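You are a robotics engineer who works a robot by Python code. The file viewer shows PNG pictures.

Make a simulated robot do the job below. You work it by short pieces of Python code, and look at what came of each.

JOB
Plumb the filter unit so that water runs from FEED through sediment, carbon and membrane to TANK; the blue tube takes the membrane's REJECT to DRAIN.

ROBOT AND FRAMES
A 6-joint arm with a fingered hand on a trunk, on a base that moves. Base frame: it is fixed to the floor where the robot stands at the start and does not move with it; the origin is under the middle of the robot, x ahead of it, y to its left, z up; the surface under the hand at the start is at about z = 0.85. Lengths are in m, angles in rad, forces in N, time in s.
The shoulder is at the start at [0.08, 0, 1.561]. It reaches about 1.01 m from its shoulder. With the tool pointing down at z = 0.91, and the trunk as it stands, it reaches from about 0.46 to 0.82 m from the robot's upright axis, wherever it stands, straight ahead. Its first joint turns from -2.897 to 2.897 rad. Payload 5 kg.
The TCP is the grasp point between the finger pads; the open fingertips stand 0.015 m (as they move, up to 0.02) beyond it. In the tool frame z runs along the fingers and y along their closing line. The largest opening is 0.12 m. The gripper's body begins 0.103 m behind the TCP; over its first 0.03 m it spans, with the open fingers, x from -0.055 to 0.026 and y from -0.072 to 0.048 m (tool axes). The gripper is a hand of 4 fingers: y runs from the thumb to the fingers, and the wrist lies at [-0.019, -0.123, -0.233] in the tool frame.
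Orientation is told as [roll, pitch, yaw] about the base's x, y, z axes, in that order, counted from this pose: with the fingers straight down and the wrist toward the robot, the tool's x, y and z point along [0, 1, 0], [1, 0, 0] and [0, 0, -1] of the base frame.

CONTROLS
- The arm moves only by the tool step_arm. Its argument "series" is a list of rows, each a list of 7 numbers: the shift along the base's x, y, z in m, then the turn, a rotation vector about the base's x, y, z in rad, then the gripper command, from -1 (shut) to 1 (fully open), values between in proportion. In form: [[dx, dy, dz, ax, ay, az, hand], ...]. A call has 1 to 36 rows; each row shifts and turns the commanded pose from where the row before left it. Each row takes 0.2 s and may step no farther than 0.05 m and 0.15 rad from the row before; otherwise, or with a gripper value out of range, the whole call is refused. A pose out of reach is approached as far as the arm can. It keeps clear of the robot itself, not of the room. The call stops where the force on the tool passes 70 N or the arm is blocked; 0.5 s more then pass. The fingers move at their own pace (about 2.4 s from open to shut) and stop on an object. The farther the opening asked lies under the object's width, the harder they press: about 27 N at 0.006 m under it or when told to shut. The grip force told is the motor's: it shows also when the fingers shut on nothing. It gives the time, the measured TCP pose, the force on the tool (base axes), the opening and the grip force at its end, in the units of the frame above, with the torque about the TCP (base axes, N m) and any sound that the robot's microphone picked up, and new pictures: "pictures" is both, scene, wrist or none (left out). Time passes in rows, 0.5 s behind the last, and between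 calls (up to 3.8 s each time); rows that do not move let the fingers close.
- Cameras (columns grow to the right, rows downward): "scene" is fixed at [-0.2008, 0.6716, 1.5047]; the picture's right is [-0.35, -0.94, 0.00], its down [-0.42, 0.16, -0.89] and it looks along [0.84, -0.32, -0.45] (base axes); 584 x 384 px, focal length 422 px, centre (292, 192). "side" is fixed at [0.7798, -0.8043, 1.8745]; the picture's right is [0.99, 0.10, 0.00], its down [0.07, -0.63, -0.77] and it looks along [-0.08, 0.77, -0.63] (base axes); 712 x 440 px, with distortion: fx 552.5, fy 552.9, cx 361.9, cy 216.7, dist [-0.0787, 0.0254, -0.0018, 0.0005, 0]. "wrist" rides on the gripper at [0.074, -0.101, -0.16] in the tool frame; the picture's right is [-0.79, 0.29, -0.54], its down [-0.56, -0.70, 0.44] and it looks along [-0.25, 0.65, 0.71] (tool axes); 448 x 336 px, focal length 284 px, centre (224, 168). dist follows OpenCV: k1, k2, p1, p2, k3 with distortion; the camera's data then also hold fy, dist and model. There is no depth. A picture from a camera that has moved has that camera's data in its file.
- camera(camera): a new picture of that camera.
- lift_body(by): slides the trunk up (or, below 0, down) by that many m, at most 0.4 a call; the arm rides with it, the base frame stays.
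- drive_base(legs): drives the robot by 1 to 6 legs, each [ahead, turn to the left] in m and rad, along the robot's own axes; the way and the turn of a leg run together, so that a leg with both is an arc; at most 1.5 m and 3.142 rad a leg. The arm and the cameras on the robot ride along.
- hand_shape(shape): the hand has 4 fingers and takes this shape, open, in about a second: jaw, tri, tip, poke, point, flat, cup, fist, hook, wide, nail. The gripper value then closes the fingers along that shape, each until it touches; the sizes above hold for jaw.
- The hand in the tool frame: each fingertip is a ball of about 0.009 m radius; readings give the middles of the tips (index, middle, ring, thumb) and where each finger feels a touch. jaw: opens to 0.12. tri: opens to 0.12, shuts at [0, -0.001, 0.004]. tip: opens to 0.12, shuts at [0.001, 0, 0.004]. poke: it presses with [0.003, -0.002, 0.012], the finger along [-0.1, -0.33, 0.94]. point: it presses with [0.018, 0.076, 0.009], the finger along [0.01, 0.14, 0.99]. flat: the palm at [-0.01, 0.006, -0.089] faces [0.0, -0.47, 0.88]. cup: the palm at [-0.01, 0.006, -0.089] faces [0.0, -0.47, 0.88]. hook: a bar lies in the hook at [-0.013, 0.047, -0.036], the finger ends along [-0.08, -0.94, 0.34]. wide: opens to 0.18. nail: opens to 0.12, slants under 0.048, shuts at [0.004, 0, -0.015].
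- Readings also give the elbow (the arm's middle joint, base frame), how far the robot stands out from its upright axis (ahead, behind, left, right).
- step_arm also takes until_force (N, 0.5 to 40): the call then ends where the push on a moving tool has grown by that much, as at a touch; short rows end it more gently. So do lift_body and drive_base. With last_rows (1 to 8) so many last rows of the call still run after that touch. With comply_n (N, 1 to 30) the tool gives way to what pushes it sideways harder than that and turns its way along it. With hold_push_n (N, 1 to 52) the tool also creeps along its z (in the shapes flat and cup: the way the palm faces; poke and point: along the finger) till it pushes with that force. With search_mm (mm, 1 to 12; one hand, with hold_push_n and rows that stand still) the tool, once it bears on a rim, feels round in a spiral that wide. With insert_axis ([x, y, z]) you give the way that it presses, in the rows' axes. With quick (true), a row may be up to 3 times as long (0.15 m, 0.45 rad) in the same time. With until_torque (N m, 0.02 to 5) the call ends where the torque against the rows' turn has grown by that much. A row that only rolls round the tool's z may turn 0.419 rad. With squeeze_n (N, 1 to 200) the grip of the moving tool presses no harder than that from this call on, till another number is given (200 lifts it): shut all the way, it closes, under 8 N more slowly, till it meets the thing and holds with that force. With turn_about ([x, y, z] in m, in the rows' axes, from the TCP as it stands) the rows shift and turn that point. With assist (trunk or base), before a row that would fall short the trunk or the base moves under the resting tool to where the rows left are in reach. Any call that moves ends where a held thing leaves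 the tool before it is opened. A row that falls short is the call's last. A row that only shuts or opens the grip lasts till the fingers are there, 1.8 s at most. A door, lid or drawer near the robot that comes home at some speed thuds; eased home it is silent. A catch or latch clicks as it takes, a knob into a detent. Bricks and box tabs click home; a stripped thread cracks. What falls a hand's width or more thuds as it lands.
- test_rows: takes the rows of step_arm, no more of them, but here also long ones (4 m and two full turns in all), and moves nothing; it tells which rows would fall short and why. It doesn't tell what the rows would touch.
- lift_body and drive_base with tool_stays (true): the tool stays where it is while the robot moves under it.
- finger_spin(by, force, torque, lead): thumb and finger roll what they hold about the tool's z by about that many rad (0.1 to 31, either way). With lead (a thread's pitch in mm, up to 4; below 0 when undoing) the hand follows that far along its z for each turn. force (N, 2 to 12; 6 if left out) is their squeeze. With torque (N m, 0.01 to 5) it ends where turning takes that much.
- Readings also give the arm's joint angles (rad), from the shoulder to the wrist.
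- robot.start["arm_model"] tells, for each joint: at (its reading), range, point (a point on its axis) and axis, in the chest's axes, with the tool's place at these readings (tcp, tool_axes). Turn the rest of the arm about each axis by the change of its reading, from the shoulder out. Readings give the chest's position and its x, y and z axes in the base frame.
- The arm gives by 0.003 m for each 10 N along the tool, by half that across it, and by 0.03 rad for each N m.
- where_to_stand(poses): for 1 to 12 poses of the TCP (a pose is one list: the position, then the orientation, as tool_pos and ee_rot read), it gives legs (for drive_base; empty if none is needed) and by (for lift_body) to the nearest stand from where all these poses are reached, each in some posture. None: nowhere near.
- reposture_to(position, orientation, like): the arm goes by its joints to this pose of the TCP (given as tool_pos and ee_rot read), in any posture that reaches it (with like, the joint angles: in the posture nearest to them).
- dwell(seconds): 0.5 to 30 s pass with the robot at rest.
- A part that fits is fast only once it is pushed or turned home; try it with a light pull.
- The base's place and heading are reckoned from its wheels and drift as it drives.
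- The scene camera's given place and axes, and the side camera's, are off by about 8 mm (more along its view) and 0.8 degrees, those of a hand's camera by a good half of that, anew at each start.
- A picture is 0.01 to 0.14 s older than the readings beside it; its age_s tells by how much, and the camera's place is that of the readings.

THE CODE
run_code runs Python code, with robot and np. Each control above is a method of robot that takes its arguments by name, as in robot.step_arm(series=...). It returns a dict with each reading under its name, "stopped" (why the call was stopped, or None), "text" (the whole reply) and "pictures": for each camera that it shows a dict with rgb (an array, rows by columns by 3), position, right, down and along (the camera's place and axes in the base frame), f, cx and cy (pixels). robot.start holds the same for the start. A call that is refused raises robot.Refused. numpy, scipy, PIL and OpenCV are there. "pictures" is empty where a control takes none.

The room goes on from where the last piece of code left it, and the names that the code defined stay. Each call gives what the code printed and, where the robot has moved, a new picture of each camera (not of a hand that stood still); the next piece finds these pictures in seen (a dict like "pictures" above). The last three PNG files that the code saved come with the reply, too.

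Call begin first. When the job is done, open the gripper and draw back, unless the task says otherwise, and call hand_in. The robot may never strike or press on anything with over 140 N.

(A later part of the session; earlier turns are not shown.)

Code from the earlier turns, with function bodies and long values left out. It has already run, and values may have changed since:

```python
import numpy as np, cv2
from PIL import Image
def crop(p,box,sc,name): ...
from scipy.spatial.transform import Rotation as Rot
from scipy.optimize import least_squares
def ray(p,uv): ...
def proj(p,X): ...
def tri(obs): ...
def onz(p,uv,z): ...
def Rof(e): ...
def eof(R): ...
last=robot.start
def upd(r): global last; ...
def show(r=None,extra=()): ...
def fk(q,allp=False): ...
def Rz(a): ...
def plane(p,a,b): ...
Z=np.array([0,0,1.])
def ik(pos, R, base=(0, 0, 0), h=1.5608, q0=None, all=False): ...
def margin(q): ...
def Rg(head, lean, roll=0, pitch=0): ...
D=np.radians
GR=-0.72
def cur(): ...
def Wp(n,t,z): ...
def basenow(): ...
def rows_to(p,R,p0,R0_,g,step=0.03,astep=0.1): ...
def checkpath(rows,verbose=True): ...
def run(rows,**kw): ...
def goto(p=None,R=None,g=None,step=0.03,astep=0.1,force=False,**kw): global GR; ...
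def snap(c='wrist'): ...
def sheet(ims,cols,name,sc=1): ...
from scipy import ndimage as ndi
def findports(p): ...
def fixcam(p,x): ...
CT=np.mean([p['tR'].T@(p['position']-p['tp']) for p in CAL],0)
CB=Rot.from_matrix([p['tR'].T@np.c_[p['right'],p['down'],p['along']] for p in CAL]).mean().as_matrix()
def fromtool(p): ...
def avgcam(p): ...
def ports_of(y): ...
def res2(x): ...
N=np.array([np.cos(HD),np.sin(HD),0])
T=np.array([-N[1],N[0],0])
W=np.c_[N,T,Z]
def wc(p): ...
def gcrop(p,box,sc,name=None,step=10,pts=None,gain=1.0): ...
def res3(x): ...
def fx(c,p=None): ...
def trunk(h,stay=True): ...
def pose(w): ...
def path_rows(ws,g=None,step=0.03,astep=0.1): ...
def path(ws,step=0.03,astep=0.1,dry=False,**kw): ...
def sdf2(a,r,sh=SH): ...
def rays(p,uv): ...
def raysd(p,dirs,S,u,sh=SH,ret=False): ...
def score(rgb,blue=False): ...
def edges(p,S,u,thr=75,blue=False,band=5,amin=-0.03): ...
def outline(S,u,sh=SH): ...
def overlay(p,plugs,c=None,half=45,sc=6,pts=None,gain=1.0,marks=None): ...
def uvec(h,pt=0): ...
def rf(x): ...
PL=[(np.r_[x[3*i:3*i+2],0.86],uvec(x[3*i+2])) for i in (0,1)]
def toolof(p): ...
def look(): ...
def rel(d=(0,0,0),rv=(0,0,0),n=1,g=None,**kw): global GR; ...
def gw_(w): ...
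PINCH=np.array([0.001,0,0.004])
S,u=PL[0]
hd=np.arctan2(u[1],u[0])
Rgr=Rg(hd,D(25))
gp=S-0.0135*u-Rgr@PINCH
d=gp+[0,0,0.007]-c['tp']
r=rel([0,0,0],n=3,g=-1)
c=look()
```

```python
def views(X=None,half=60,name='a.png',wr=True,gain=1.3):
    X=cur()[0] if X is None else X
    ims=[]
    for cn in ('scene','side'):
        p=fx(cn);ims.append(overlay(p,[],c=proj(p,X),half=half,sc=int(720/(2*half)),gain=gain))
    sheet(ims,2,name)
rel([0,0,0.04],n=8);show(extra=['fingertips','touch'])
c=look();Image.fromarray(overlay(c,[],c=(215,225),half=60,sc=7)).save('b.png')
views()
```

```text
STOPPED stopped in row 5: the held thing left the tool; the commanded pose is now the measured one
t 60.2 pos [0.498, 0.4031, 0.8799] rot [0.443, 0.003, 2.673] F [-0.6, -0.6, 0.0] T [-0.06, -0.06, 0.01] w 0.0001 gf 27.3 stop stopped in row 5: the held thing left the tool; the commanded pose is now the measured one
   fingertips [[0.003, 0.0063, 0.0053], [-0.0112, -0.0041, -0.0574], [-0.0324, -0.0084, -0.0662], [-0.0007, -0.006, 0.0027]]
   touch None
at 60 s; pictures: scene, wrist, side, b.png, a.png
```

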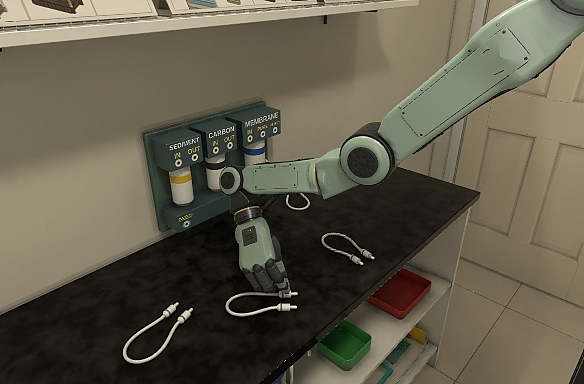

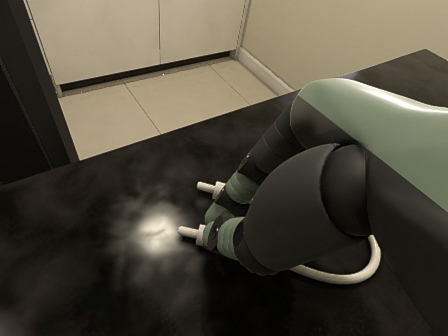

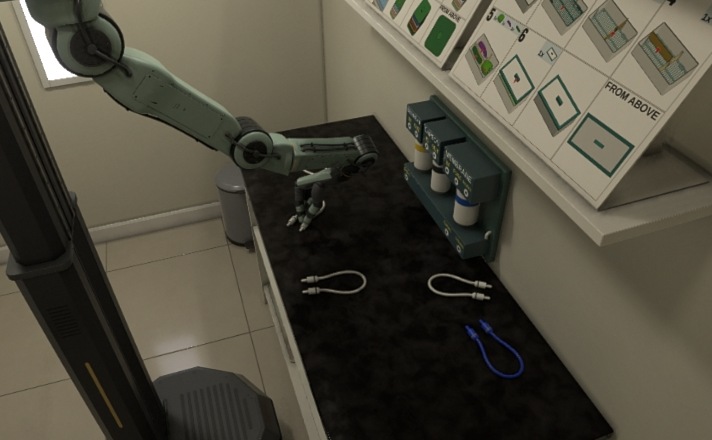

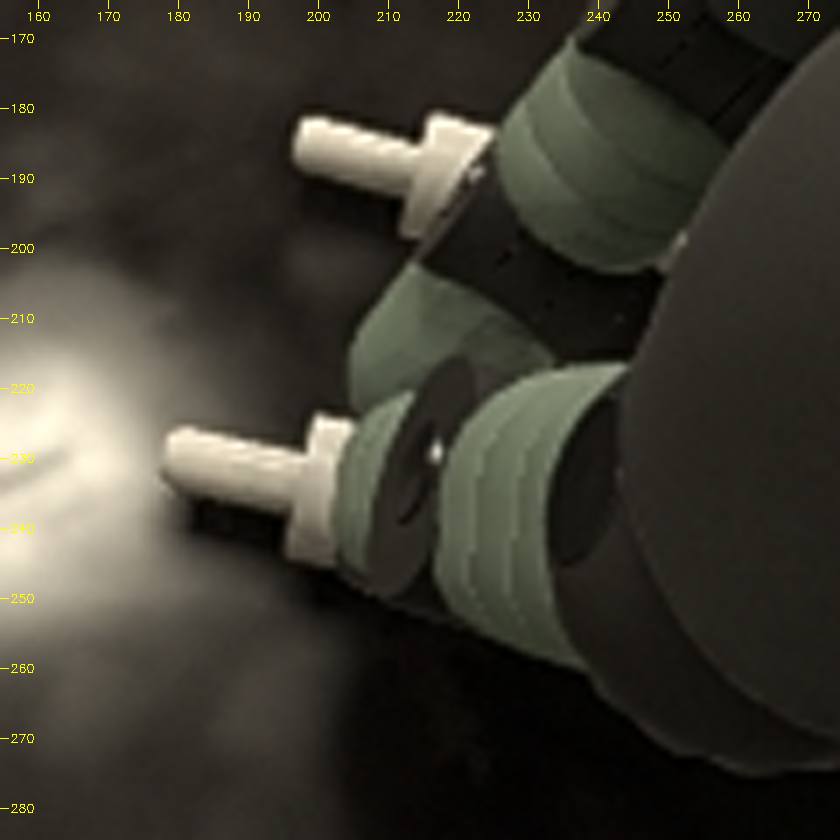

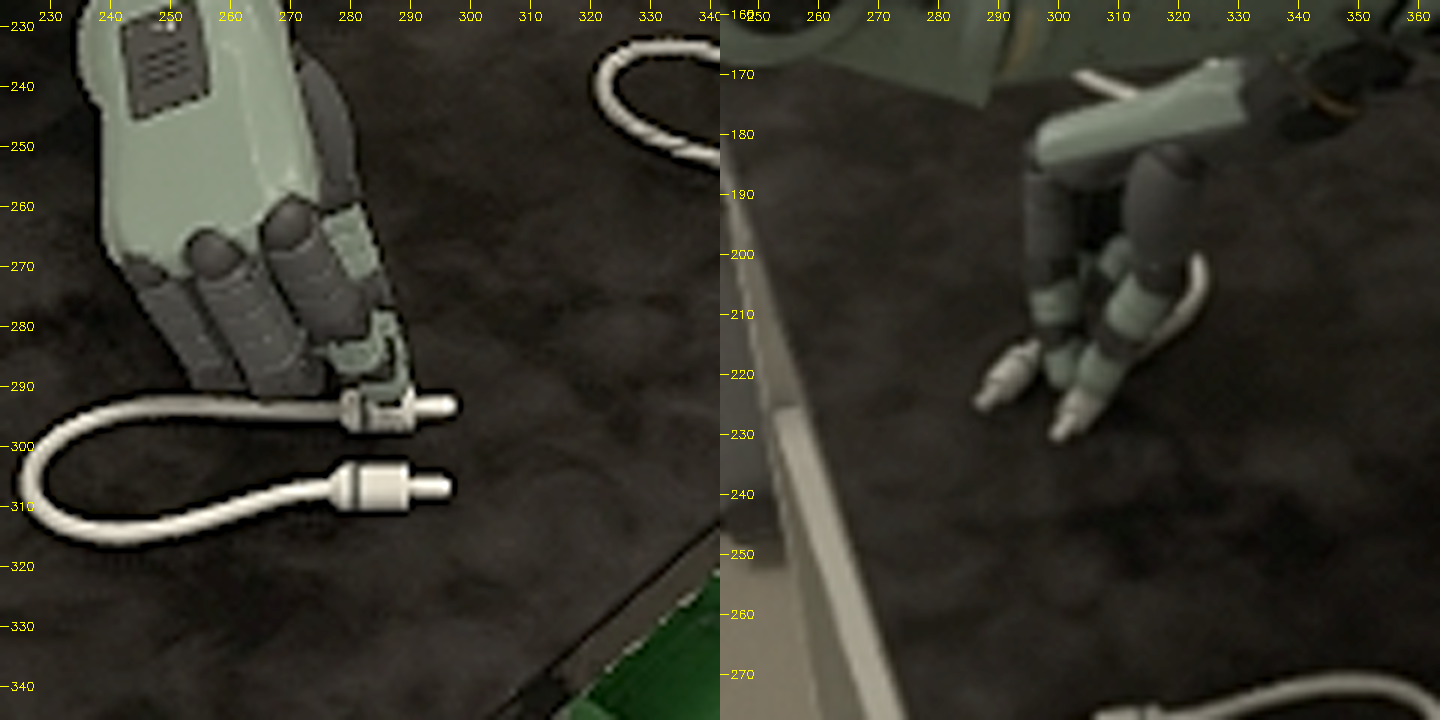

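```python
rel([0,0,0.025],n=2)
rel(g=gw_(0.026))
r=upd(robot.hand_shape(shape='nail'));show(extra=['fingertips'])
ims=[]
for w in (0.05,0.034,0.026,0.015,0.0):
    rel(n=2,g=gw_(w));print(w,last['width'],last['fingertips'][0],last['fingertips'][3])
    c=look();p=fx('side')
    ims.append(np.vstack([overlay(c,[],c=(225,225),half=60,sc=3,gain=1.3),overlay(p,[],c=proj(p,cur()[0])-[0,10],half=30,sc=6,gain=1.5)]))
sheet(ims,5,'a.png')
```

```text
t 63.4 pos [0.4991, 0.4038, 0.9037] rot [0.441, 0.003, 2.673] F [0.3, 0.3, 0.2] T [0.04, 0.01, 0.0] w 0.1163 gf 0.1 stop None
   fingertips [[0.0, 0.066, 0.0039], [-0.011, -0.0042, -0.0558], [-0.0324, -0.0076, -0.0647], [0.0, -0.0678, 0.0031]]
0.05 0.0506 [0.0018, 0.034, -0.0128] [0.0012, -0.0349, -0.0141]
0.034 0.0322 [0.0031, 0.0261, -0.0141] [0.0036, -0.027, -0.0154]
0.026 0.0266 [0.0046, 0.0228, -0.0151] [0.0029, -0.0241, -0.016]
0.015 0.0158 [0.0043, 0.0168, -0.0154] [0.0027, -0.0178, -0.0171]
0.0 0.0 [0.0064, 0.0055, -0.0164] [0.0029, -0.0078, -0.0166]
at 71 s; pictures: scene, wrist, side, a.png
```

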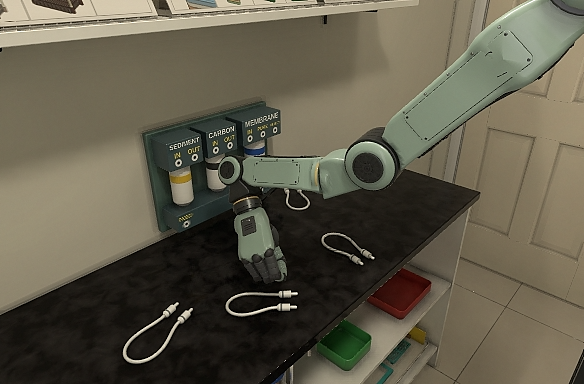

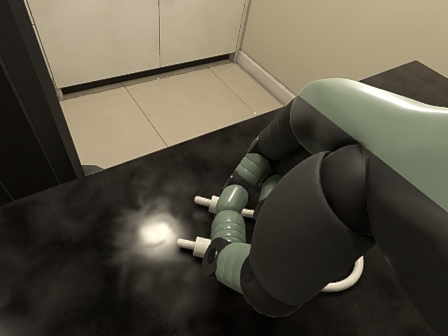

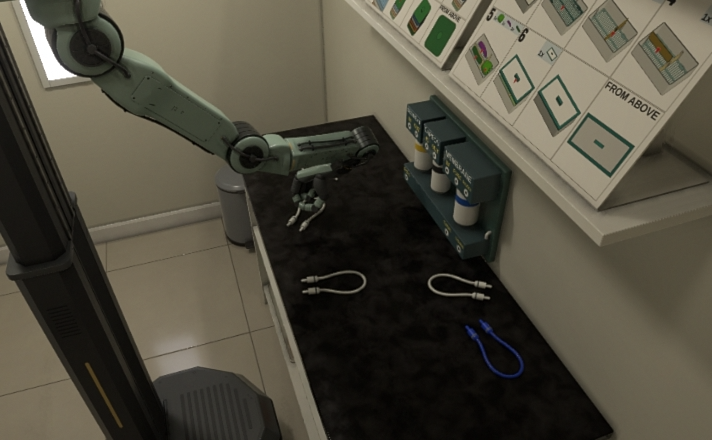

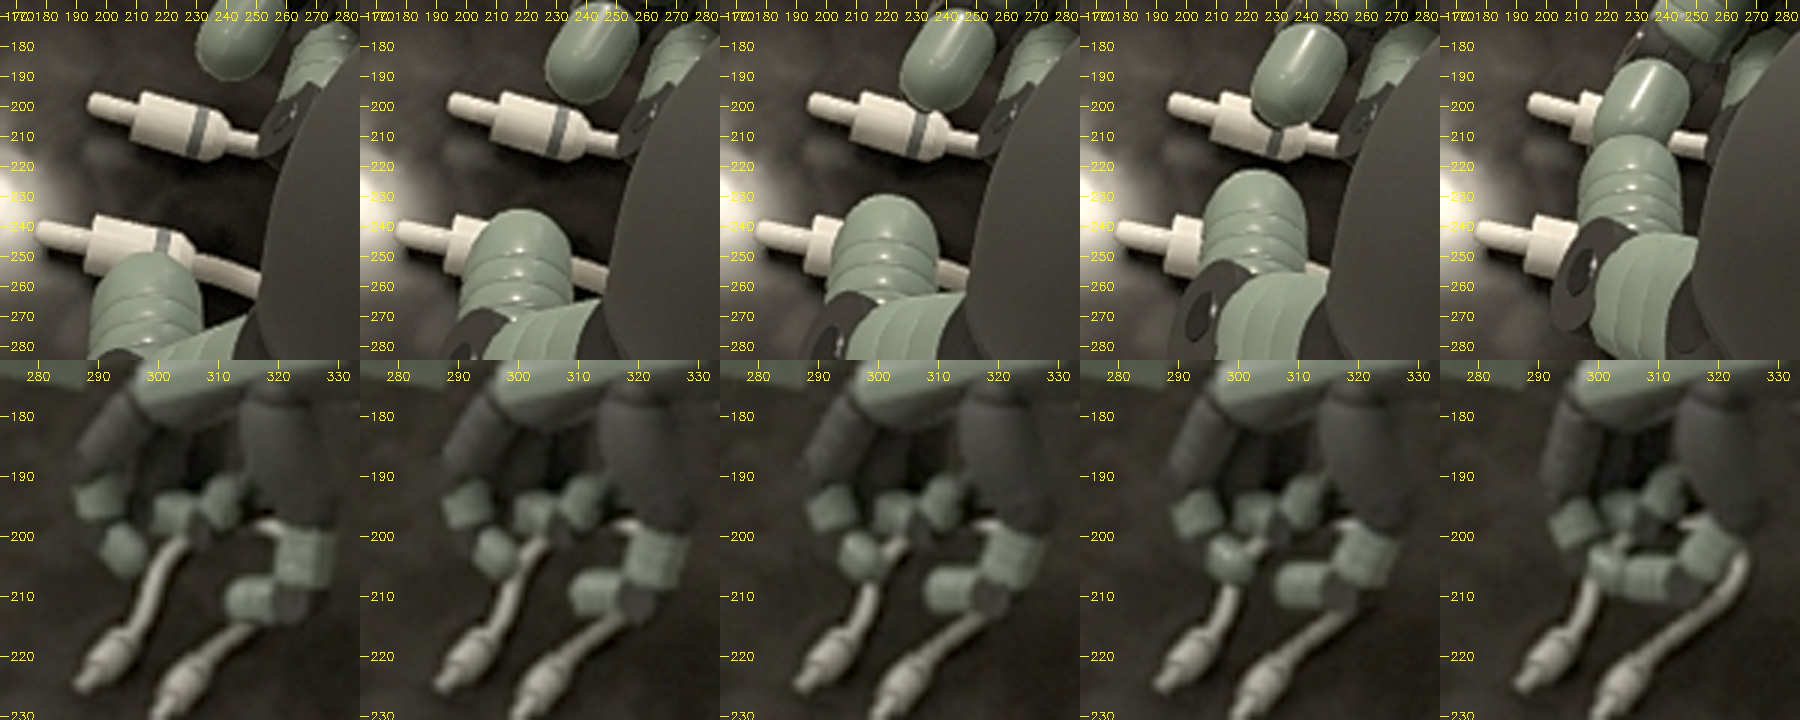

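```python
def fitplug(cams,S,u,z=None,pitch=None,thr=75,blue=False,bands=(6,3,2),prior=None,amin=-0.03,verbose=True):
    S=np.array(S,float);u=np.array(u,float)
    for band in bands:
        E=[edges(p,S,u,thr if np.isscalar(thr) else thr[i],blue,band,amin) for i,p in enumerate(cams)]
        DR=[rays(p,e) if len(e) else None for p,e in zip(cams,E)]
        e1=np.cross(Z,u) if abs(u[2])<0.9 else np.cross(N,u);e1/=np.linalg.norm(e1);e2=np.cross(u,e1)
        def un(x):
            v=u+x[3]*0.02*e1+x[4]*0.02*e2;return S+x[:3]*0.001,v/np.linalg.norm(v)
        def f(x):
            s,v=un(x)
            r=np.concatenate([raysd(p,d,s,v) for p,d in zip(cams,DR) if d is not None])
            r=np.sign(r)*np.sqrt(np.log1p((r/(0.2*band))**2))*0.2*band
            ex=list(x*0.02)
            if z is not None: ex.append((s[2]-0.012*v[2]-z)/0.0002)
            if pitch is not None: ex.append((v[2]-np.sin(pitch))/0.005)
            if prior is not None: ex+=list(prior(s,v))
            return np.r_[r,ex]
        s_=least_squares(f,np.zeros(5),diff_step=None,x_scale=1.,max_nfev=40,jac=lambda x:np.array([(f(x+0.03*e)-f(x-0.03*e))/0.06 for e in np.eye(5)]).T)
        S,u=un(s_.x)
    if verbose: print('fit n',[len(e) for e in E],'rms %.2f'%np.sqrt(np.mean(s_.fun**2)),'S',S@W,'head %.1f pitch %.1f'%(np.degrees(np.arctan2(u@T,u@N)),np.degrees(np.arcsin(u[2]))))
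    return S,u,E
upd(robot.hand_shape(shape='tip'));GR=1
c=look()
S,u,E=fitplug([c],*PL[0],z=0.860,pitch=0,thr=110,bands=(10,5,2))
cams=[c,fx('scene'),fx('side')]
S_,u_,E_=fitplug(cams,S,u,thr=[100,90,60],bands=(2,1.5))
sheet([overlay(c,[(S,u)],pts=E[0],half=36,sc=8)]+[overlay(p,[(S_,u_)],pts=e,half=18,sc=16) for p,e in zip(cams[1:],E_[1:])],3,'a.png')
```

```text
fit n [174] rms 0.34 S [0.6093 0.1487 0.86  ] head -135.0 pitch -0.0
Traceback (most recent call last):
  File "code27", line 27, in <module>
    S_,u_,E_=fitplug(cams,S,u,thr=[100,90,60],bands=(2,1.5))
             ~~~~~~~^^^^^^^^^^^^^^^^^^^^^^^^^^^^^^^^^^^^^^^^
  File "code27", line 5, in fitplug
    E=[edges(p,S,u,thr if np.isscalar(thr) else thr[i],blue,band,amin) for i,p in enumerate(cams)]
       ~~~~~^^^^^^^^^^^^^^^^^^^^^^^^^^^^^^^^^^^^^^^^^^^^^^^^^^^^^^^^^^
  File "code21", line 31, in edges
    x0,y0=max(int(c[0])-Rr,0),max(int(c[1])-Rr,0);sub=p['rgb'][y0:int(c[1])+Rr,x0:int(c[0])+Rr]
                                                      ~~~~~~~~^^^^^^^^^^^^^^^^^^^^^^^^^^^^^^^^^
TypeError: slice indices must be integers or None or have an __index__ method
at 75 s; pictures: scene, wrist, side
```

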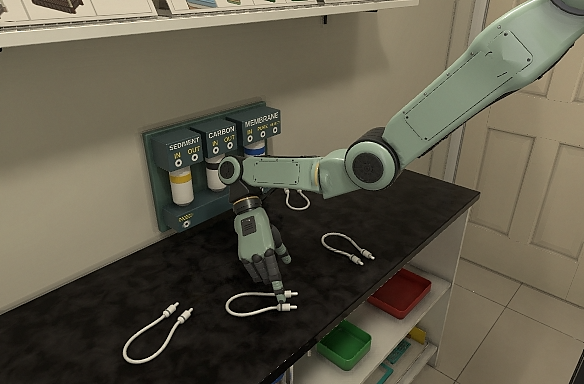

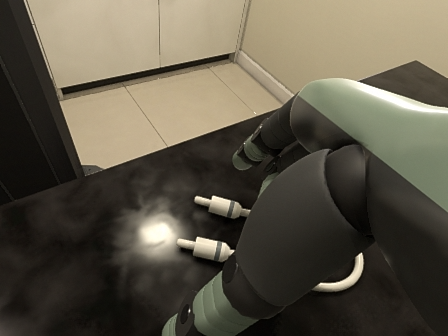

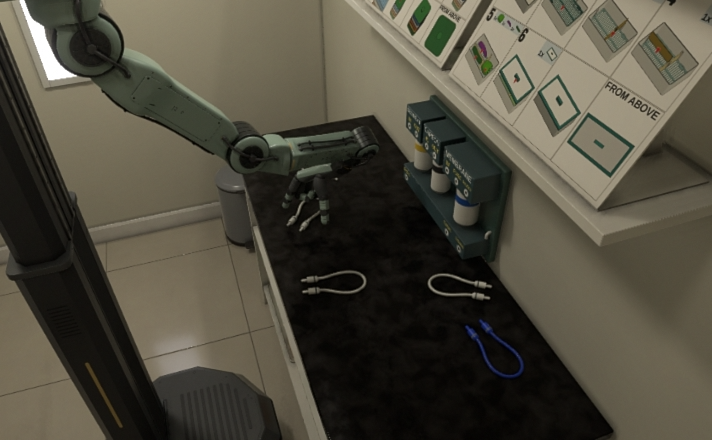

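```python
_edges=edges
def edges(p,S,u,thr=75,blue=False,band=5,amin=-0.03):
    c=proj(p,S-0.005*u);Rr=int(0.035/((S-p['position'])@p['along'])*p['f']+band+1)
    x0,y0=max(int(c[0])-Rr,0),max(int(c[1])-Rr,0);sub=p['rgb'][y0:int(c[1])+Rr,x0:int(c[0])+Rr]
    big=cv2.resize(sub,None,fx=4,fy=4,interpolation=cv2.INTER_LINEAR)
    m=score(big,blue)>thr
    bf=big.astype(float);green=(bf[...,1]-bf[...,0]>1.5)&(bf[...,1]>50)&(bf[...,1]-bf[...,2]>14)
    gm=ndi.binary_dilation(ndi.binary_opening(green,iterations=3),iterations=7)
    cs=cv2.findContours(m.astype(np.uint8),cv2.RETR_LIST,cv2.CHAIN_APPROX_NONE)[0]
    if not cs: return np.zeros((0,2))
    pts=np.vstack([k[:,0] for k in cs])[::2]
    pts=pts[~gm[pts[:,1],pts[:,0]]]
    if not len(pts): return np.zeros((0,2))
    uv=(pts+.5)/4-.5+[x0,y0]
    d,a=raysd(p,rays(p,uv),S,u,ret=True)
    return uv[(np.abs(d)<band)&(a>amin)]
S_,u_,E_=fitplug(cams,S,u,thr=[100,90,60],bands=(2,1.5))
def rv_to(R,Rc): return Rot.from_matrix(R@Rc.T).as_rotvec()
def fine(p,R,n=2,**kw):
    c=look();d=p-c['tp'];rv=rv_to(R,c['tR'])
    n=max(n,int(np.ceil(np.linalg.norm(d)/0.02)),int(np.ceil(np.linalg.norm(rv)/0.1)))
    return rel(d,rv,n=n,**kw)
hd=np.arctan2(u[1],u[0]);Rgr=Rg(hd,D(25));gp=S-0.0135*u-Rgr@PINCH
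rel(g=gw_(0.024))
goto(gp+[0,0,0.025],Rgr,force=True)
fine(gp+[0,0,0.007],Rgr,n=3,until_force=4)
r=rel([0,0,-0.012],n=12,until_force=5);show(extra=['fingertips','touch'])
r=rel(n=3);show(extra=['fingertips','touch','mean force'])
c=look();print('err',(c['tp']-gp)@W)
```

```text
fit n [161, 55, 49] rms 0.26 S [0.6095 0.1481 0.8611] head -133.8 pitch 1.6
  err [-0.002  -0.0007  0.0031] 0.005
STOPPED stopped in row 5: the force on the tool changed by as much as was asked; the commanded pose now lies on the row's line, as far along as the tool got
t 82.7 pos [0.4964, 0.406, 0.8667] rot [0.439, 0.004, 2.788] F [0.1, -0.1, -0.2] T [0.01, -0.01, 0.02] w 0.0238 gf 0.0 stop stopped in row 5: the force on the tool changed by as much as was asked; the commanded pose now lies on the row's line, as far along as the tool got
   fingertips [[0.0004, 0.0213, 0.0052], [-0.0113, -0.0038, -0.055], [-0.0327, -0.0078, -0.0646], [0.0002, -0.0215, 0.0032]]
   touch None
t 83.4 pos [0.4964, 0.4061, 0.8667] rot [0.439, 0.004, 2.788] F [0.1, 0.2, 0.0] T [0.03, -0.02, -0.02] w 0.0238 gf 0.1 stop None
   fingertips [[0.0004, 0.0213, 0.0052], [-0.0113, -0.0038, -0.055], [-0.0327, -0.0078, -0.0646], [0.0002, -0.0215, 0.0032]]
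   touch None
   mean force [-0.2, 0.05, 0.29]
err [0.0003 0.0002 0.0031]
at 83 s; pictures: scene, wrist, side
```

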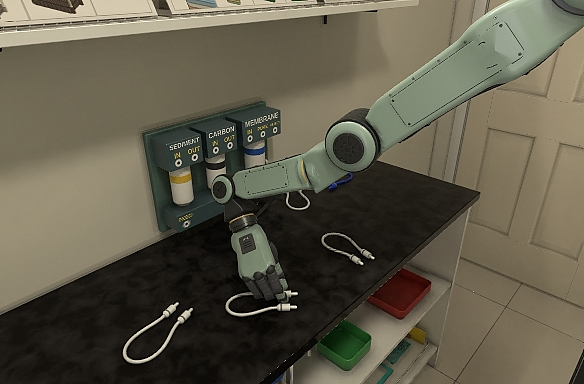

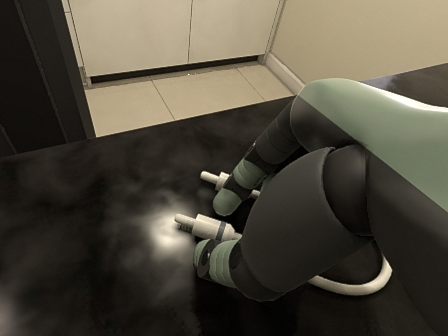

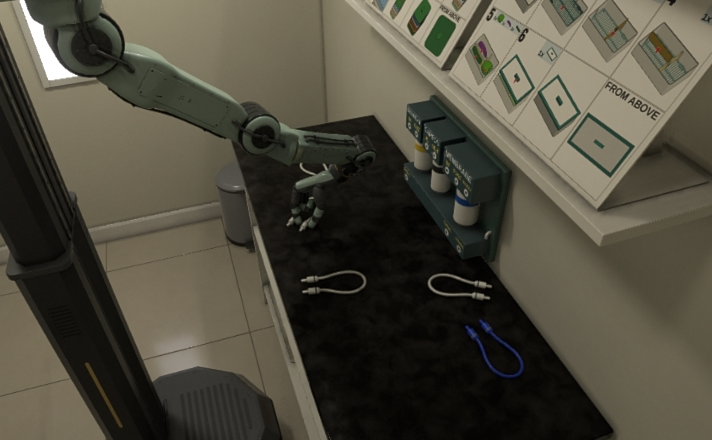

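```python
for i in range(3):
    r=run([[0,0,-0.001,0,0,0,GR]]+[[0]*6+[GR]]*3)
    print(r['tool_pos'],r['mean force'],r['fingertips'][0],r['fingertips'][3],r.get('touch'))
    if r['mean force'][2]>5: break
```

```text
[0.4969, 0.4062, 0.8671] [0.29, 0.83, 3.26] [0.0004, 0.0213, 0.0052] [-0.0003, -0.021, 0.0042] [None, None, None, [-0.0069, -0.0238, 0.0148]]
[0.4977, 0.4077, 0.8671] [0.0, 0.88, 5.0] [0.0004, 0.0213, 0.0052] [0.0003, -0.0223, 0.0044] [None, None, None, [-0.0067, -0.0244, 0.0141]]
[0.4982, 0.4073, 0.8669] [-0.22, 0.34, 8.63] [0.0005, 0.0201, 0.0038] [0.001, -0.0212, 0.0041] [None, None, None, [-0.0073, -0.0227, 0.014]]
at 87 s; pictures: scene, wrist, side
```

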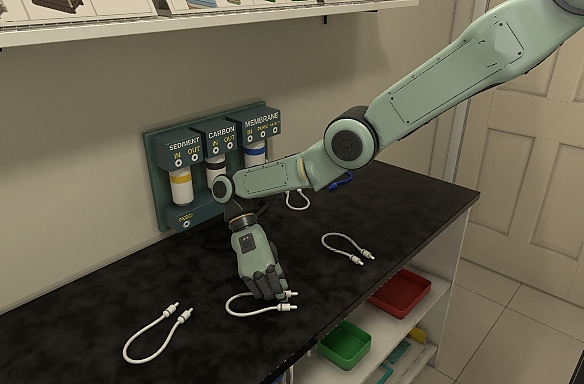

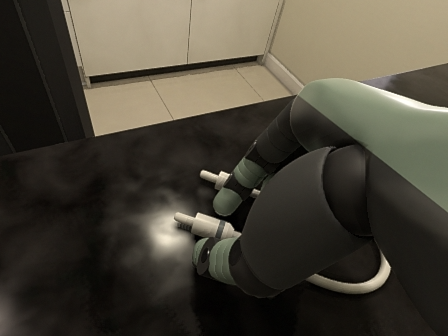

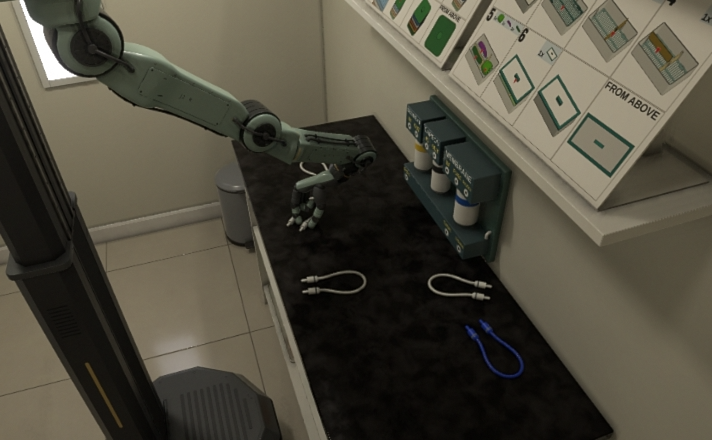

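```python
rel([0,0,0.002])
r=rel(n=4,g=-1,squeeze_n=7);show(extra=['fingertips','touch','mean force'])
c1=look()
r=rel([0,0,0.015],n=5);show(extra=['fingertips','touch'])
c=look();sheet([overlay(x,[],c=(210,225),half=50,sc=7) for x in (c1,c)],2,'b.png')
views(half=45)
```

```text
t 89.7 pos [0.4973, 0.407, 0.8666] rot [0.434, -0.001, 2.787] F [1.4, -0.8, 3.2] T [-0.04, -0.07, 0.02] w 0.0051 gf 6.6 stop None
   fingertips [[0.0033, 0.0097, 0.0052], [-0.0104, -0.004, -0.068], [-0.033, -0.0068, -0.0759], [0.0007, -0.017, 0.0042]]
   touch [[0.002, 0.0036, 0.0069], None, None, [-0.0013, -0.0138, 0.0089]]
   mean force [1.0, 0.07, 3.83]
t 91.2 pos [0.4967, 0.4053, 0.879] rot [0.435, -0.005, 2.787] F [0.6, 0.2, 1.0] T [0.03, -0.04, 0.02] w 0.0046 gf 2.9 stop None
   fingertips [[0.0032, 0.0113, 0.005], [-0.0113, -0.004, -0.0655], [-0.0327, -0.0076, -0.0733], [-0.0003, -0.0172, 0.0041]]
   touch [[0.0007, 0.0051, 0.0073], None, None, [-0.0003, -0.009, 0.007]]
at 91 s; pictures: scene, wrist, side, b.png, a.png
```

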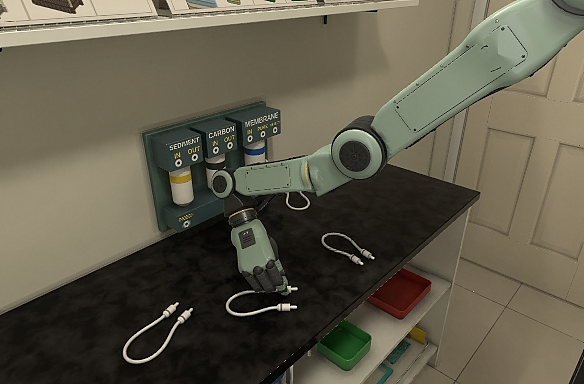

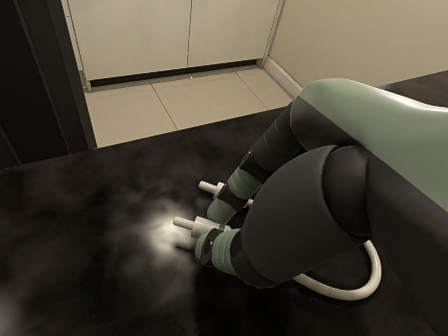

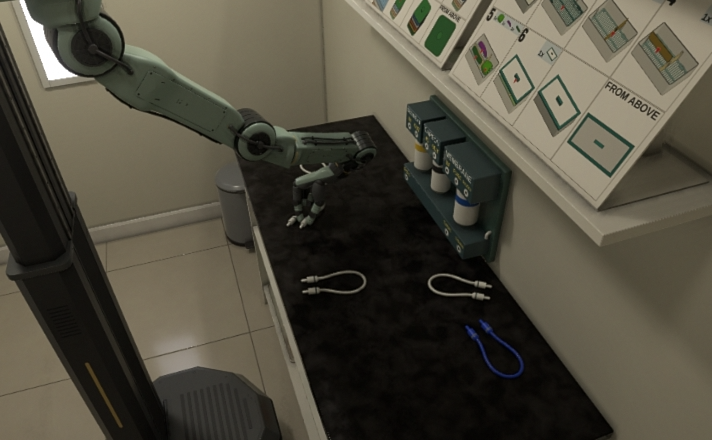

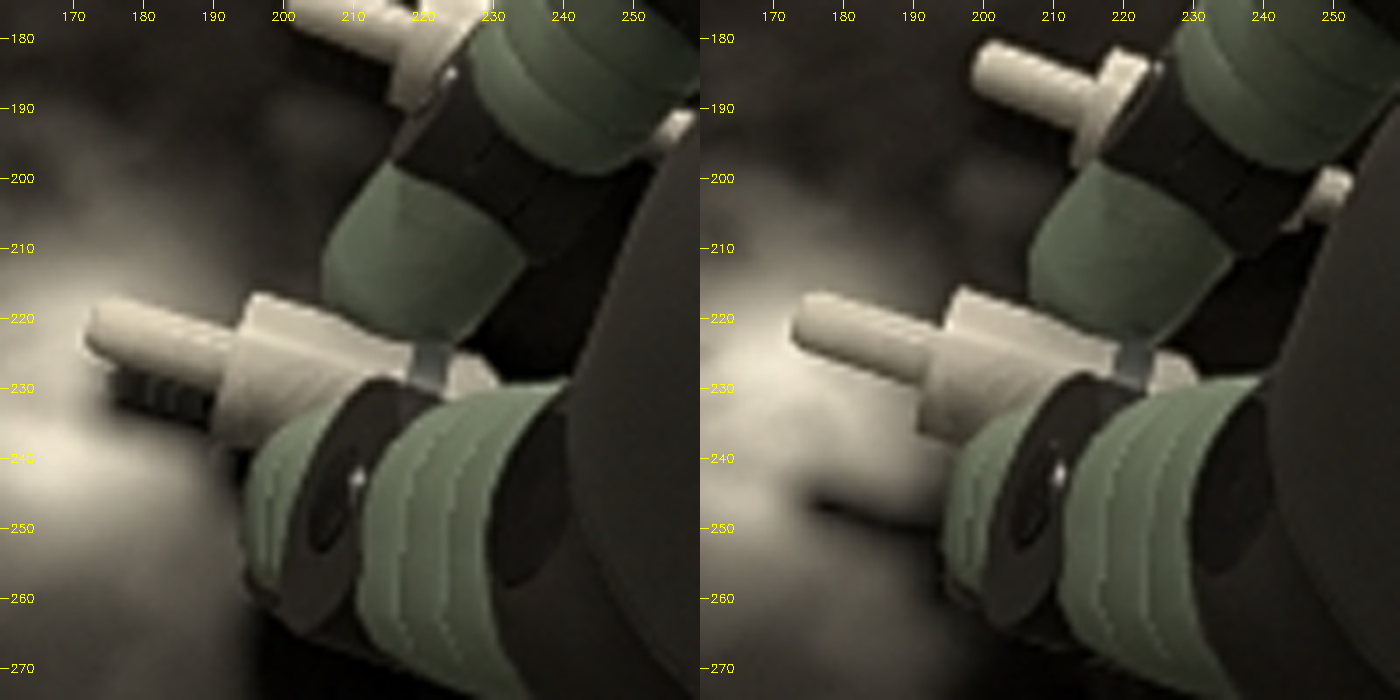

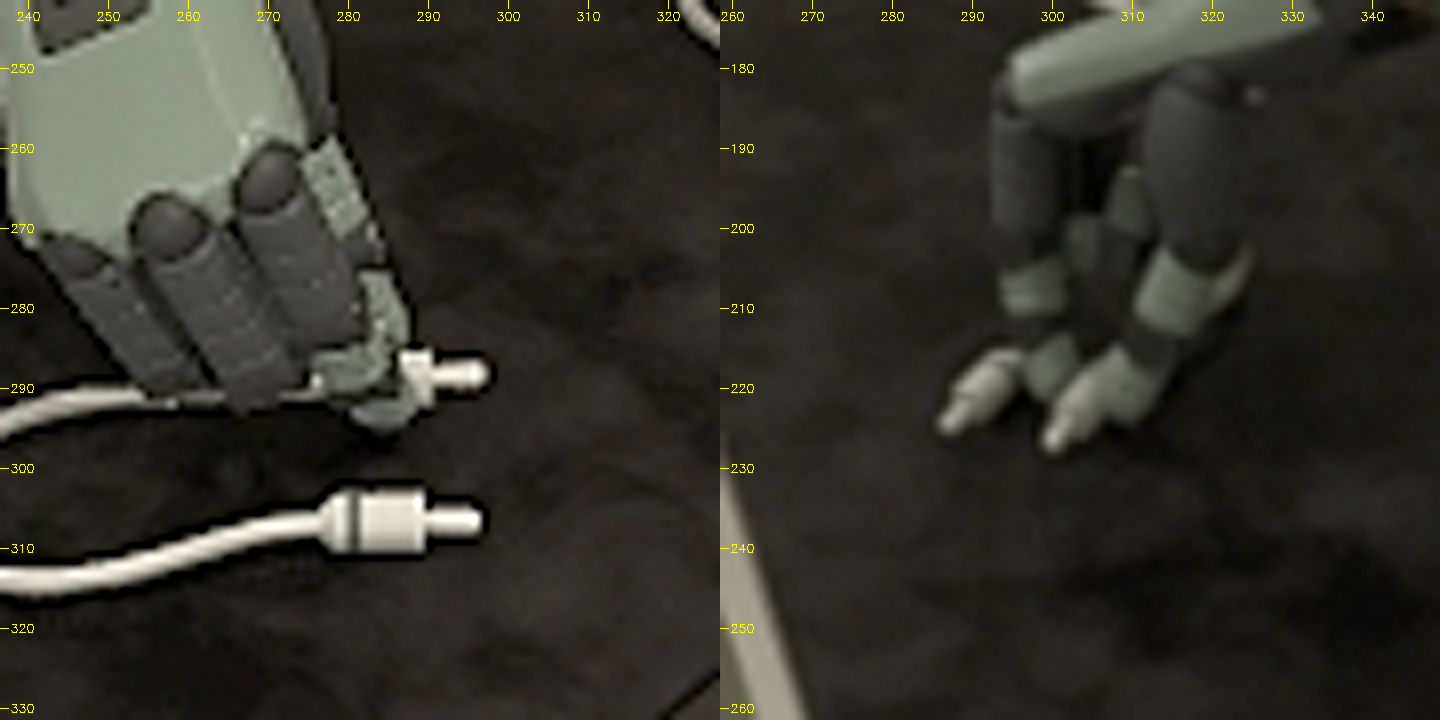

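```python
r=upd(robot.dwell(seconds=3));show(extra=['fingertips','touch'])
c1=look()
r=rel([-0.005,0,0.035],n=7);show(extra=['fingertips','touch','joint angles'])
c=look();sheet([overlay(x,[],c=(210,225),half=50,sc=7) for x in (c1,c)],2,'b.png')
views(half=60)
```

```text
t 94.2 pos [0.4968, 0.4053, 0.8789] rot [0.435, -0.005, 2.789] F [-0.8, -0.4, 0.2] T [-0.03, -0.01, 0.02] w 0.0069 gf 3.2 stop None
   fingertips [[0.0032, 0.0113, 0.005], [-0.012, -0.0038, -0.0639], [-0.0327, -0.0076, -0.0733], [-0.0003, -0.0172, 0.0041]]
   touch [[0.0015, 0.0042, 0.0067], None, None, [-0.0001, -0.0091, 0.0056]]
t 95.4 pos [0.4922, 0.4059, 0.8983] rot [0.433, -0.003, 2.787] F [-0.3, 0.1, 0.6] T [-0.01, -0.04, 0.0] w 0.0069 gf 2.6 stop None
   fingertips [[0.0032, 0.0113, 0.005], [-0.012, -0.0038, -0.0639], [-0.0327, -0.0076, -0.0733], [-0.0003, -0.0172, 0.0041]]
   touch [[0.0014, 0.0038, 0.007], None, None, [-0.0003, -0.0082, 0.0059]]
   joint angles [-0.267, 0.613, 0.0, 0.744, 0.408, -2.009, -1.892]
at 96 s; pictures: scene, wrist, side, b.png, a.png
```

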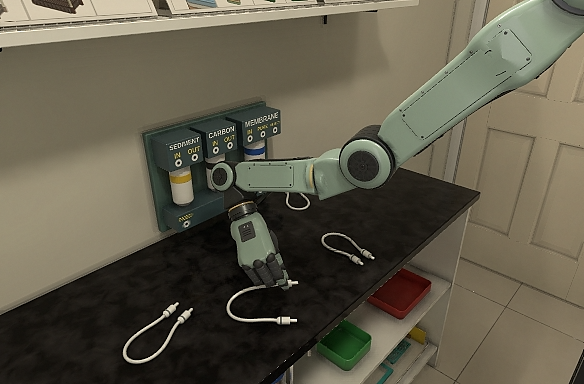

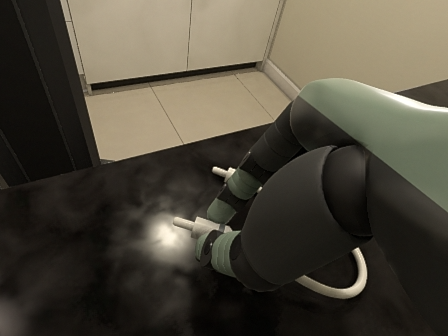

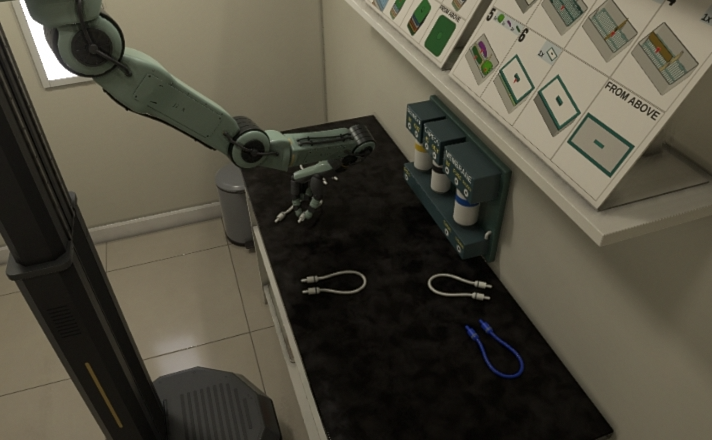

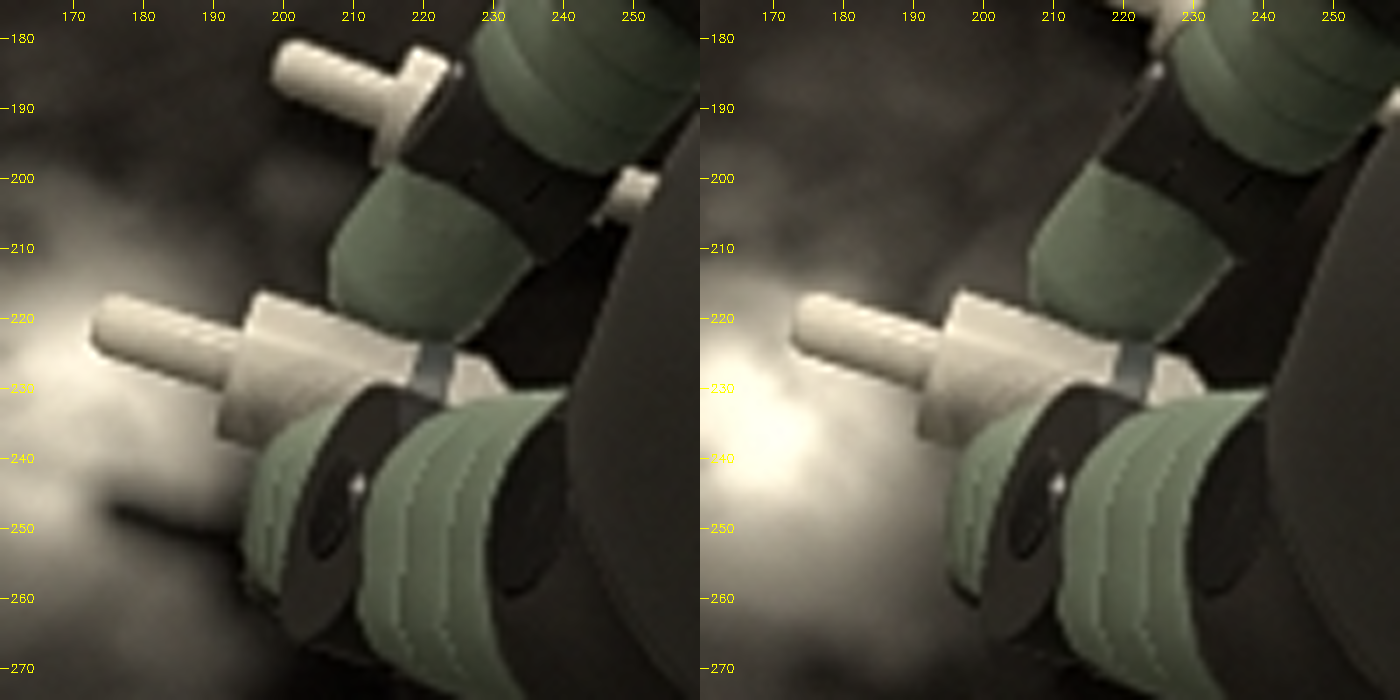

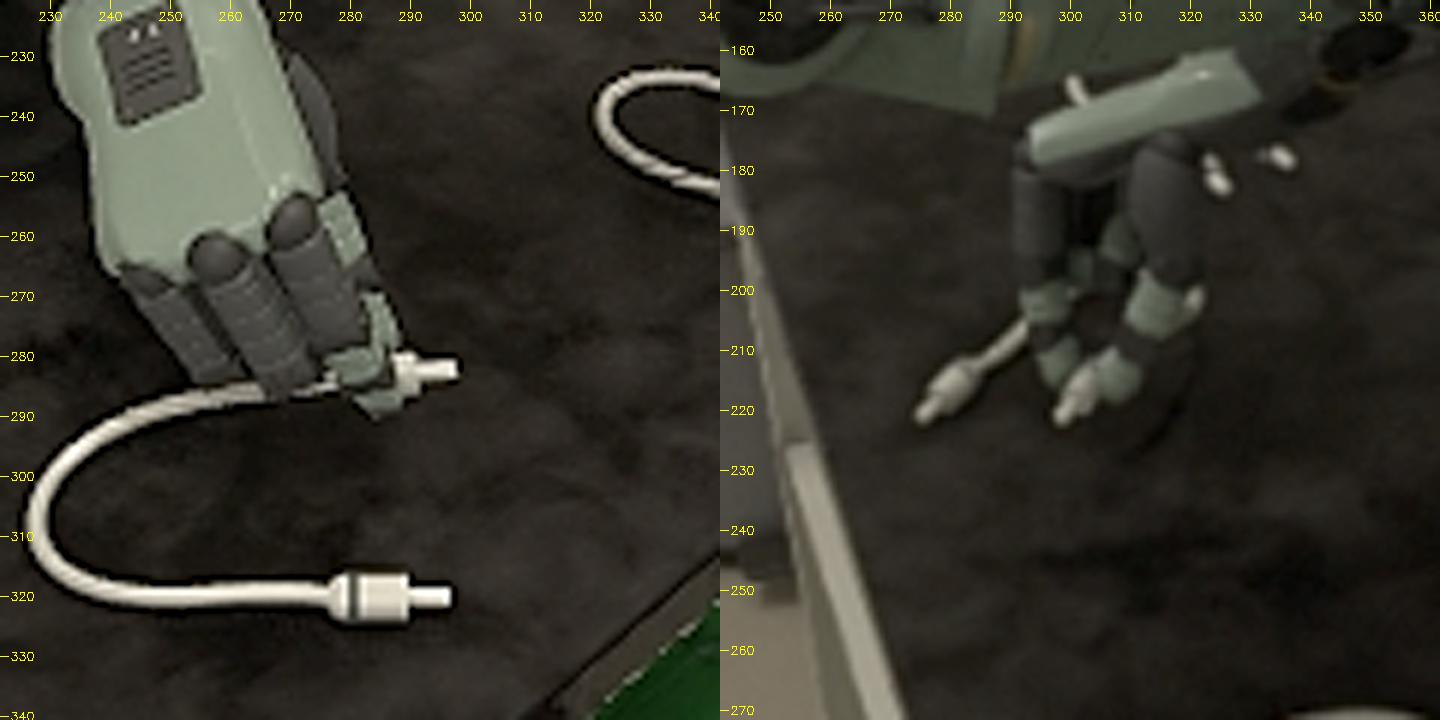

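```python
trunk(1.56)
print(cur()[0]@W)
ws=[(0.64,0.15,0.91,200,25),(0.68,0.14,0.93,160,25),(0.72,0.12,0.95,120,25),(0.75,0.12,0.97,80,25)]
if path(ws,dry=True,astep=0.07):
    path(ws,astep=0.07);show(extra=['fingertips','touch','joint angles'])
views(half=70)
```

```text
[0.6175 0.1617 0.8982]
  path margin 0.19 jump 0.11 q [-0.07  0.03  1.71  0.22 -1.01  0.35]
  path margin 0.19 jump 0.11 q [-0.07  0.03  1.71  0.22 -1.01  0.35]
t 105.5 pos [0.6325, 0.4261, 0.9703] rot [0.436, 0.003, 0.264] F [0.8, -0.8, -0.3] T [0.01, -0.03, -0.03] w 0.0061 gf 2.5 stop None
   fingertips [[0.0011, 0.0116, 0.0053], [-0.0108, -0.0035, -0.0623], [-0.033, -0.0073, -0.0725], [0.0012, -0.0168, 0.0044]]
   touch [[0.0003, 0.004, 0.0065], None, None, [-0.0002, -0.0096, 0.007]]
   joint angles [-0.066, 0.033, 0.0, 1.709, 0.225, -1.012, 0.339]
at 106 s; pictures: scene, wrist, side, a.png
```

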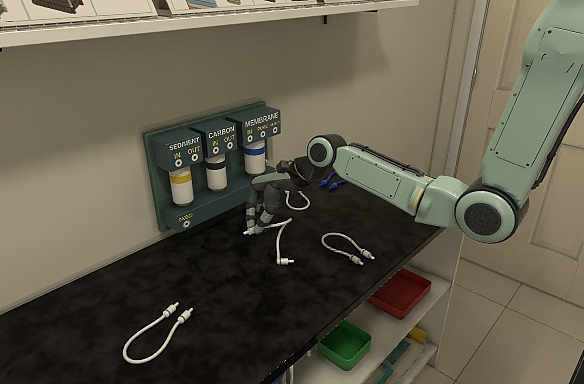

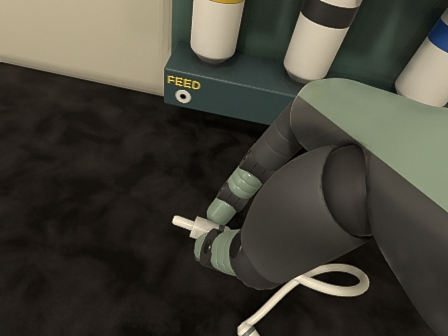

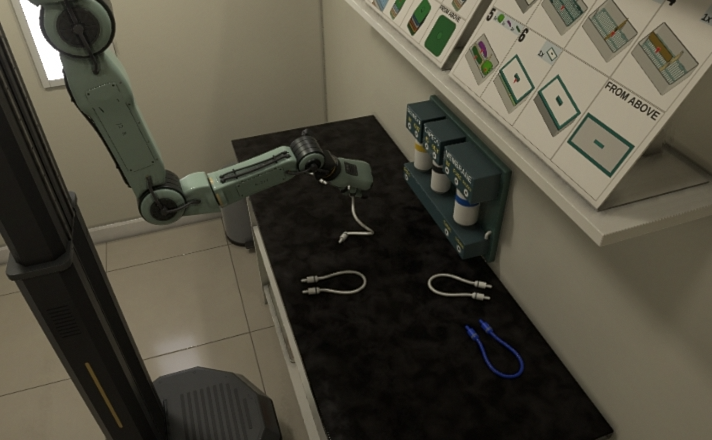

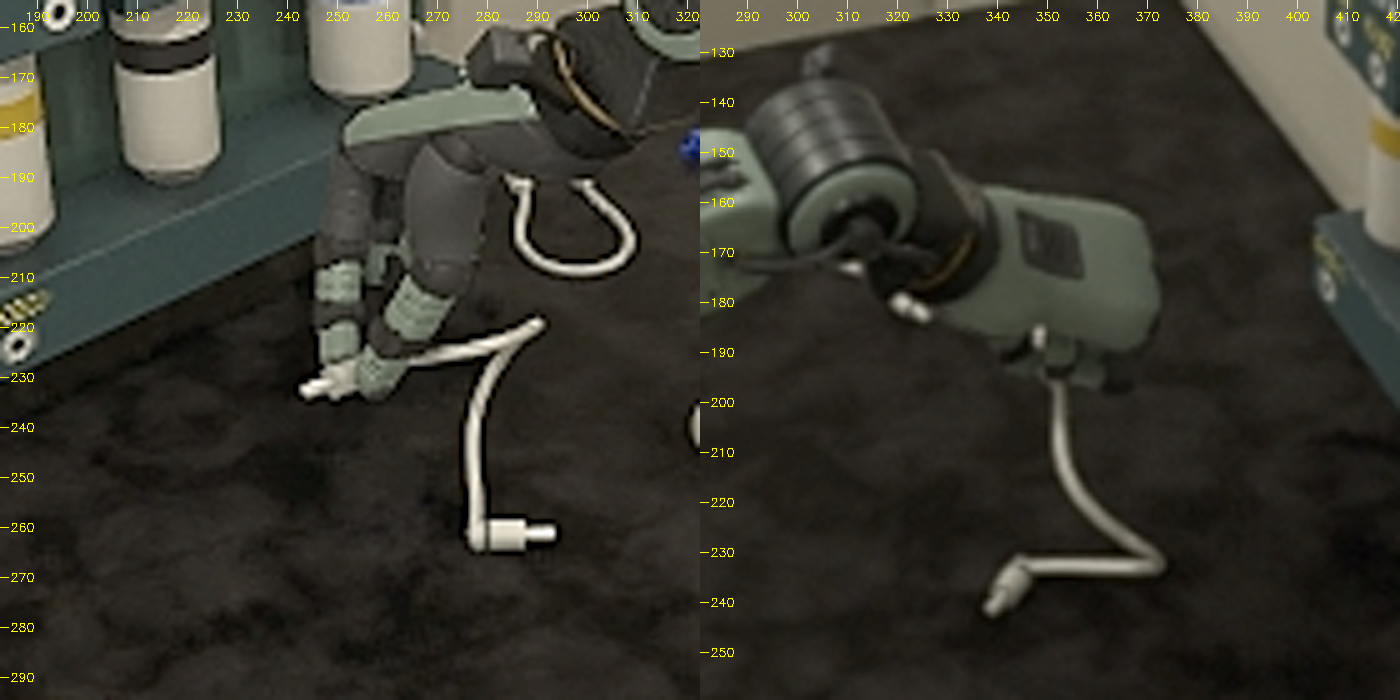

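```python
ws=[(0.77,0.08,1.02,40,25),(0.80,0.04,1.10,0,25)]
if path(ws,dry=True,astep=0.07,step=0.02):
    path(ws,astep=0.07,step=0.02);show(extra=['fingertips','touch','joint angles'])
upd(robot.dwell(seconds=2))
views(cur()[0]-[0.04,0.02,0.08],half=72)
```

```text
path margin 0.22 jump 0.09 q [-0.34  0.34  1.69 -0.77 -1.78  1.79]
  path margin 0.22 jump 0.09 q [-0.34  0.34  1.69 -0.77 -1.78  1.79]
STOPPED stopped in row 15: the held thing left the tool; the commanded pose is now the measured one
t 109.3 pos [0.6761, 0.3893, 1.0401] rot [0.439, -0.006, -0.62] F [-0.6, -0.2, -0.2] T [0.01, 0.03, -0.03] w 0.0002 gf 1.0 stop stopped in row 15: the held thing left the tool; the commanded pose is now the measured one
   fingertips [[0.0032, 0.0066, 0.0052], [-0.0113, -0.0036, -0.0558], [-0.0333, -0.0079, -0.0657], [0.0009, -0.0109, 0.0041]]
   touch None
   joint angles [-0.291, 0.105, 0.0, 1.827, -0.55, -1.389, 1.443]
at 111 s; pictures: scene, wrist, side, a.png
```

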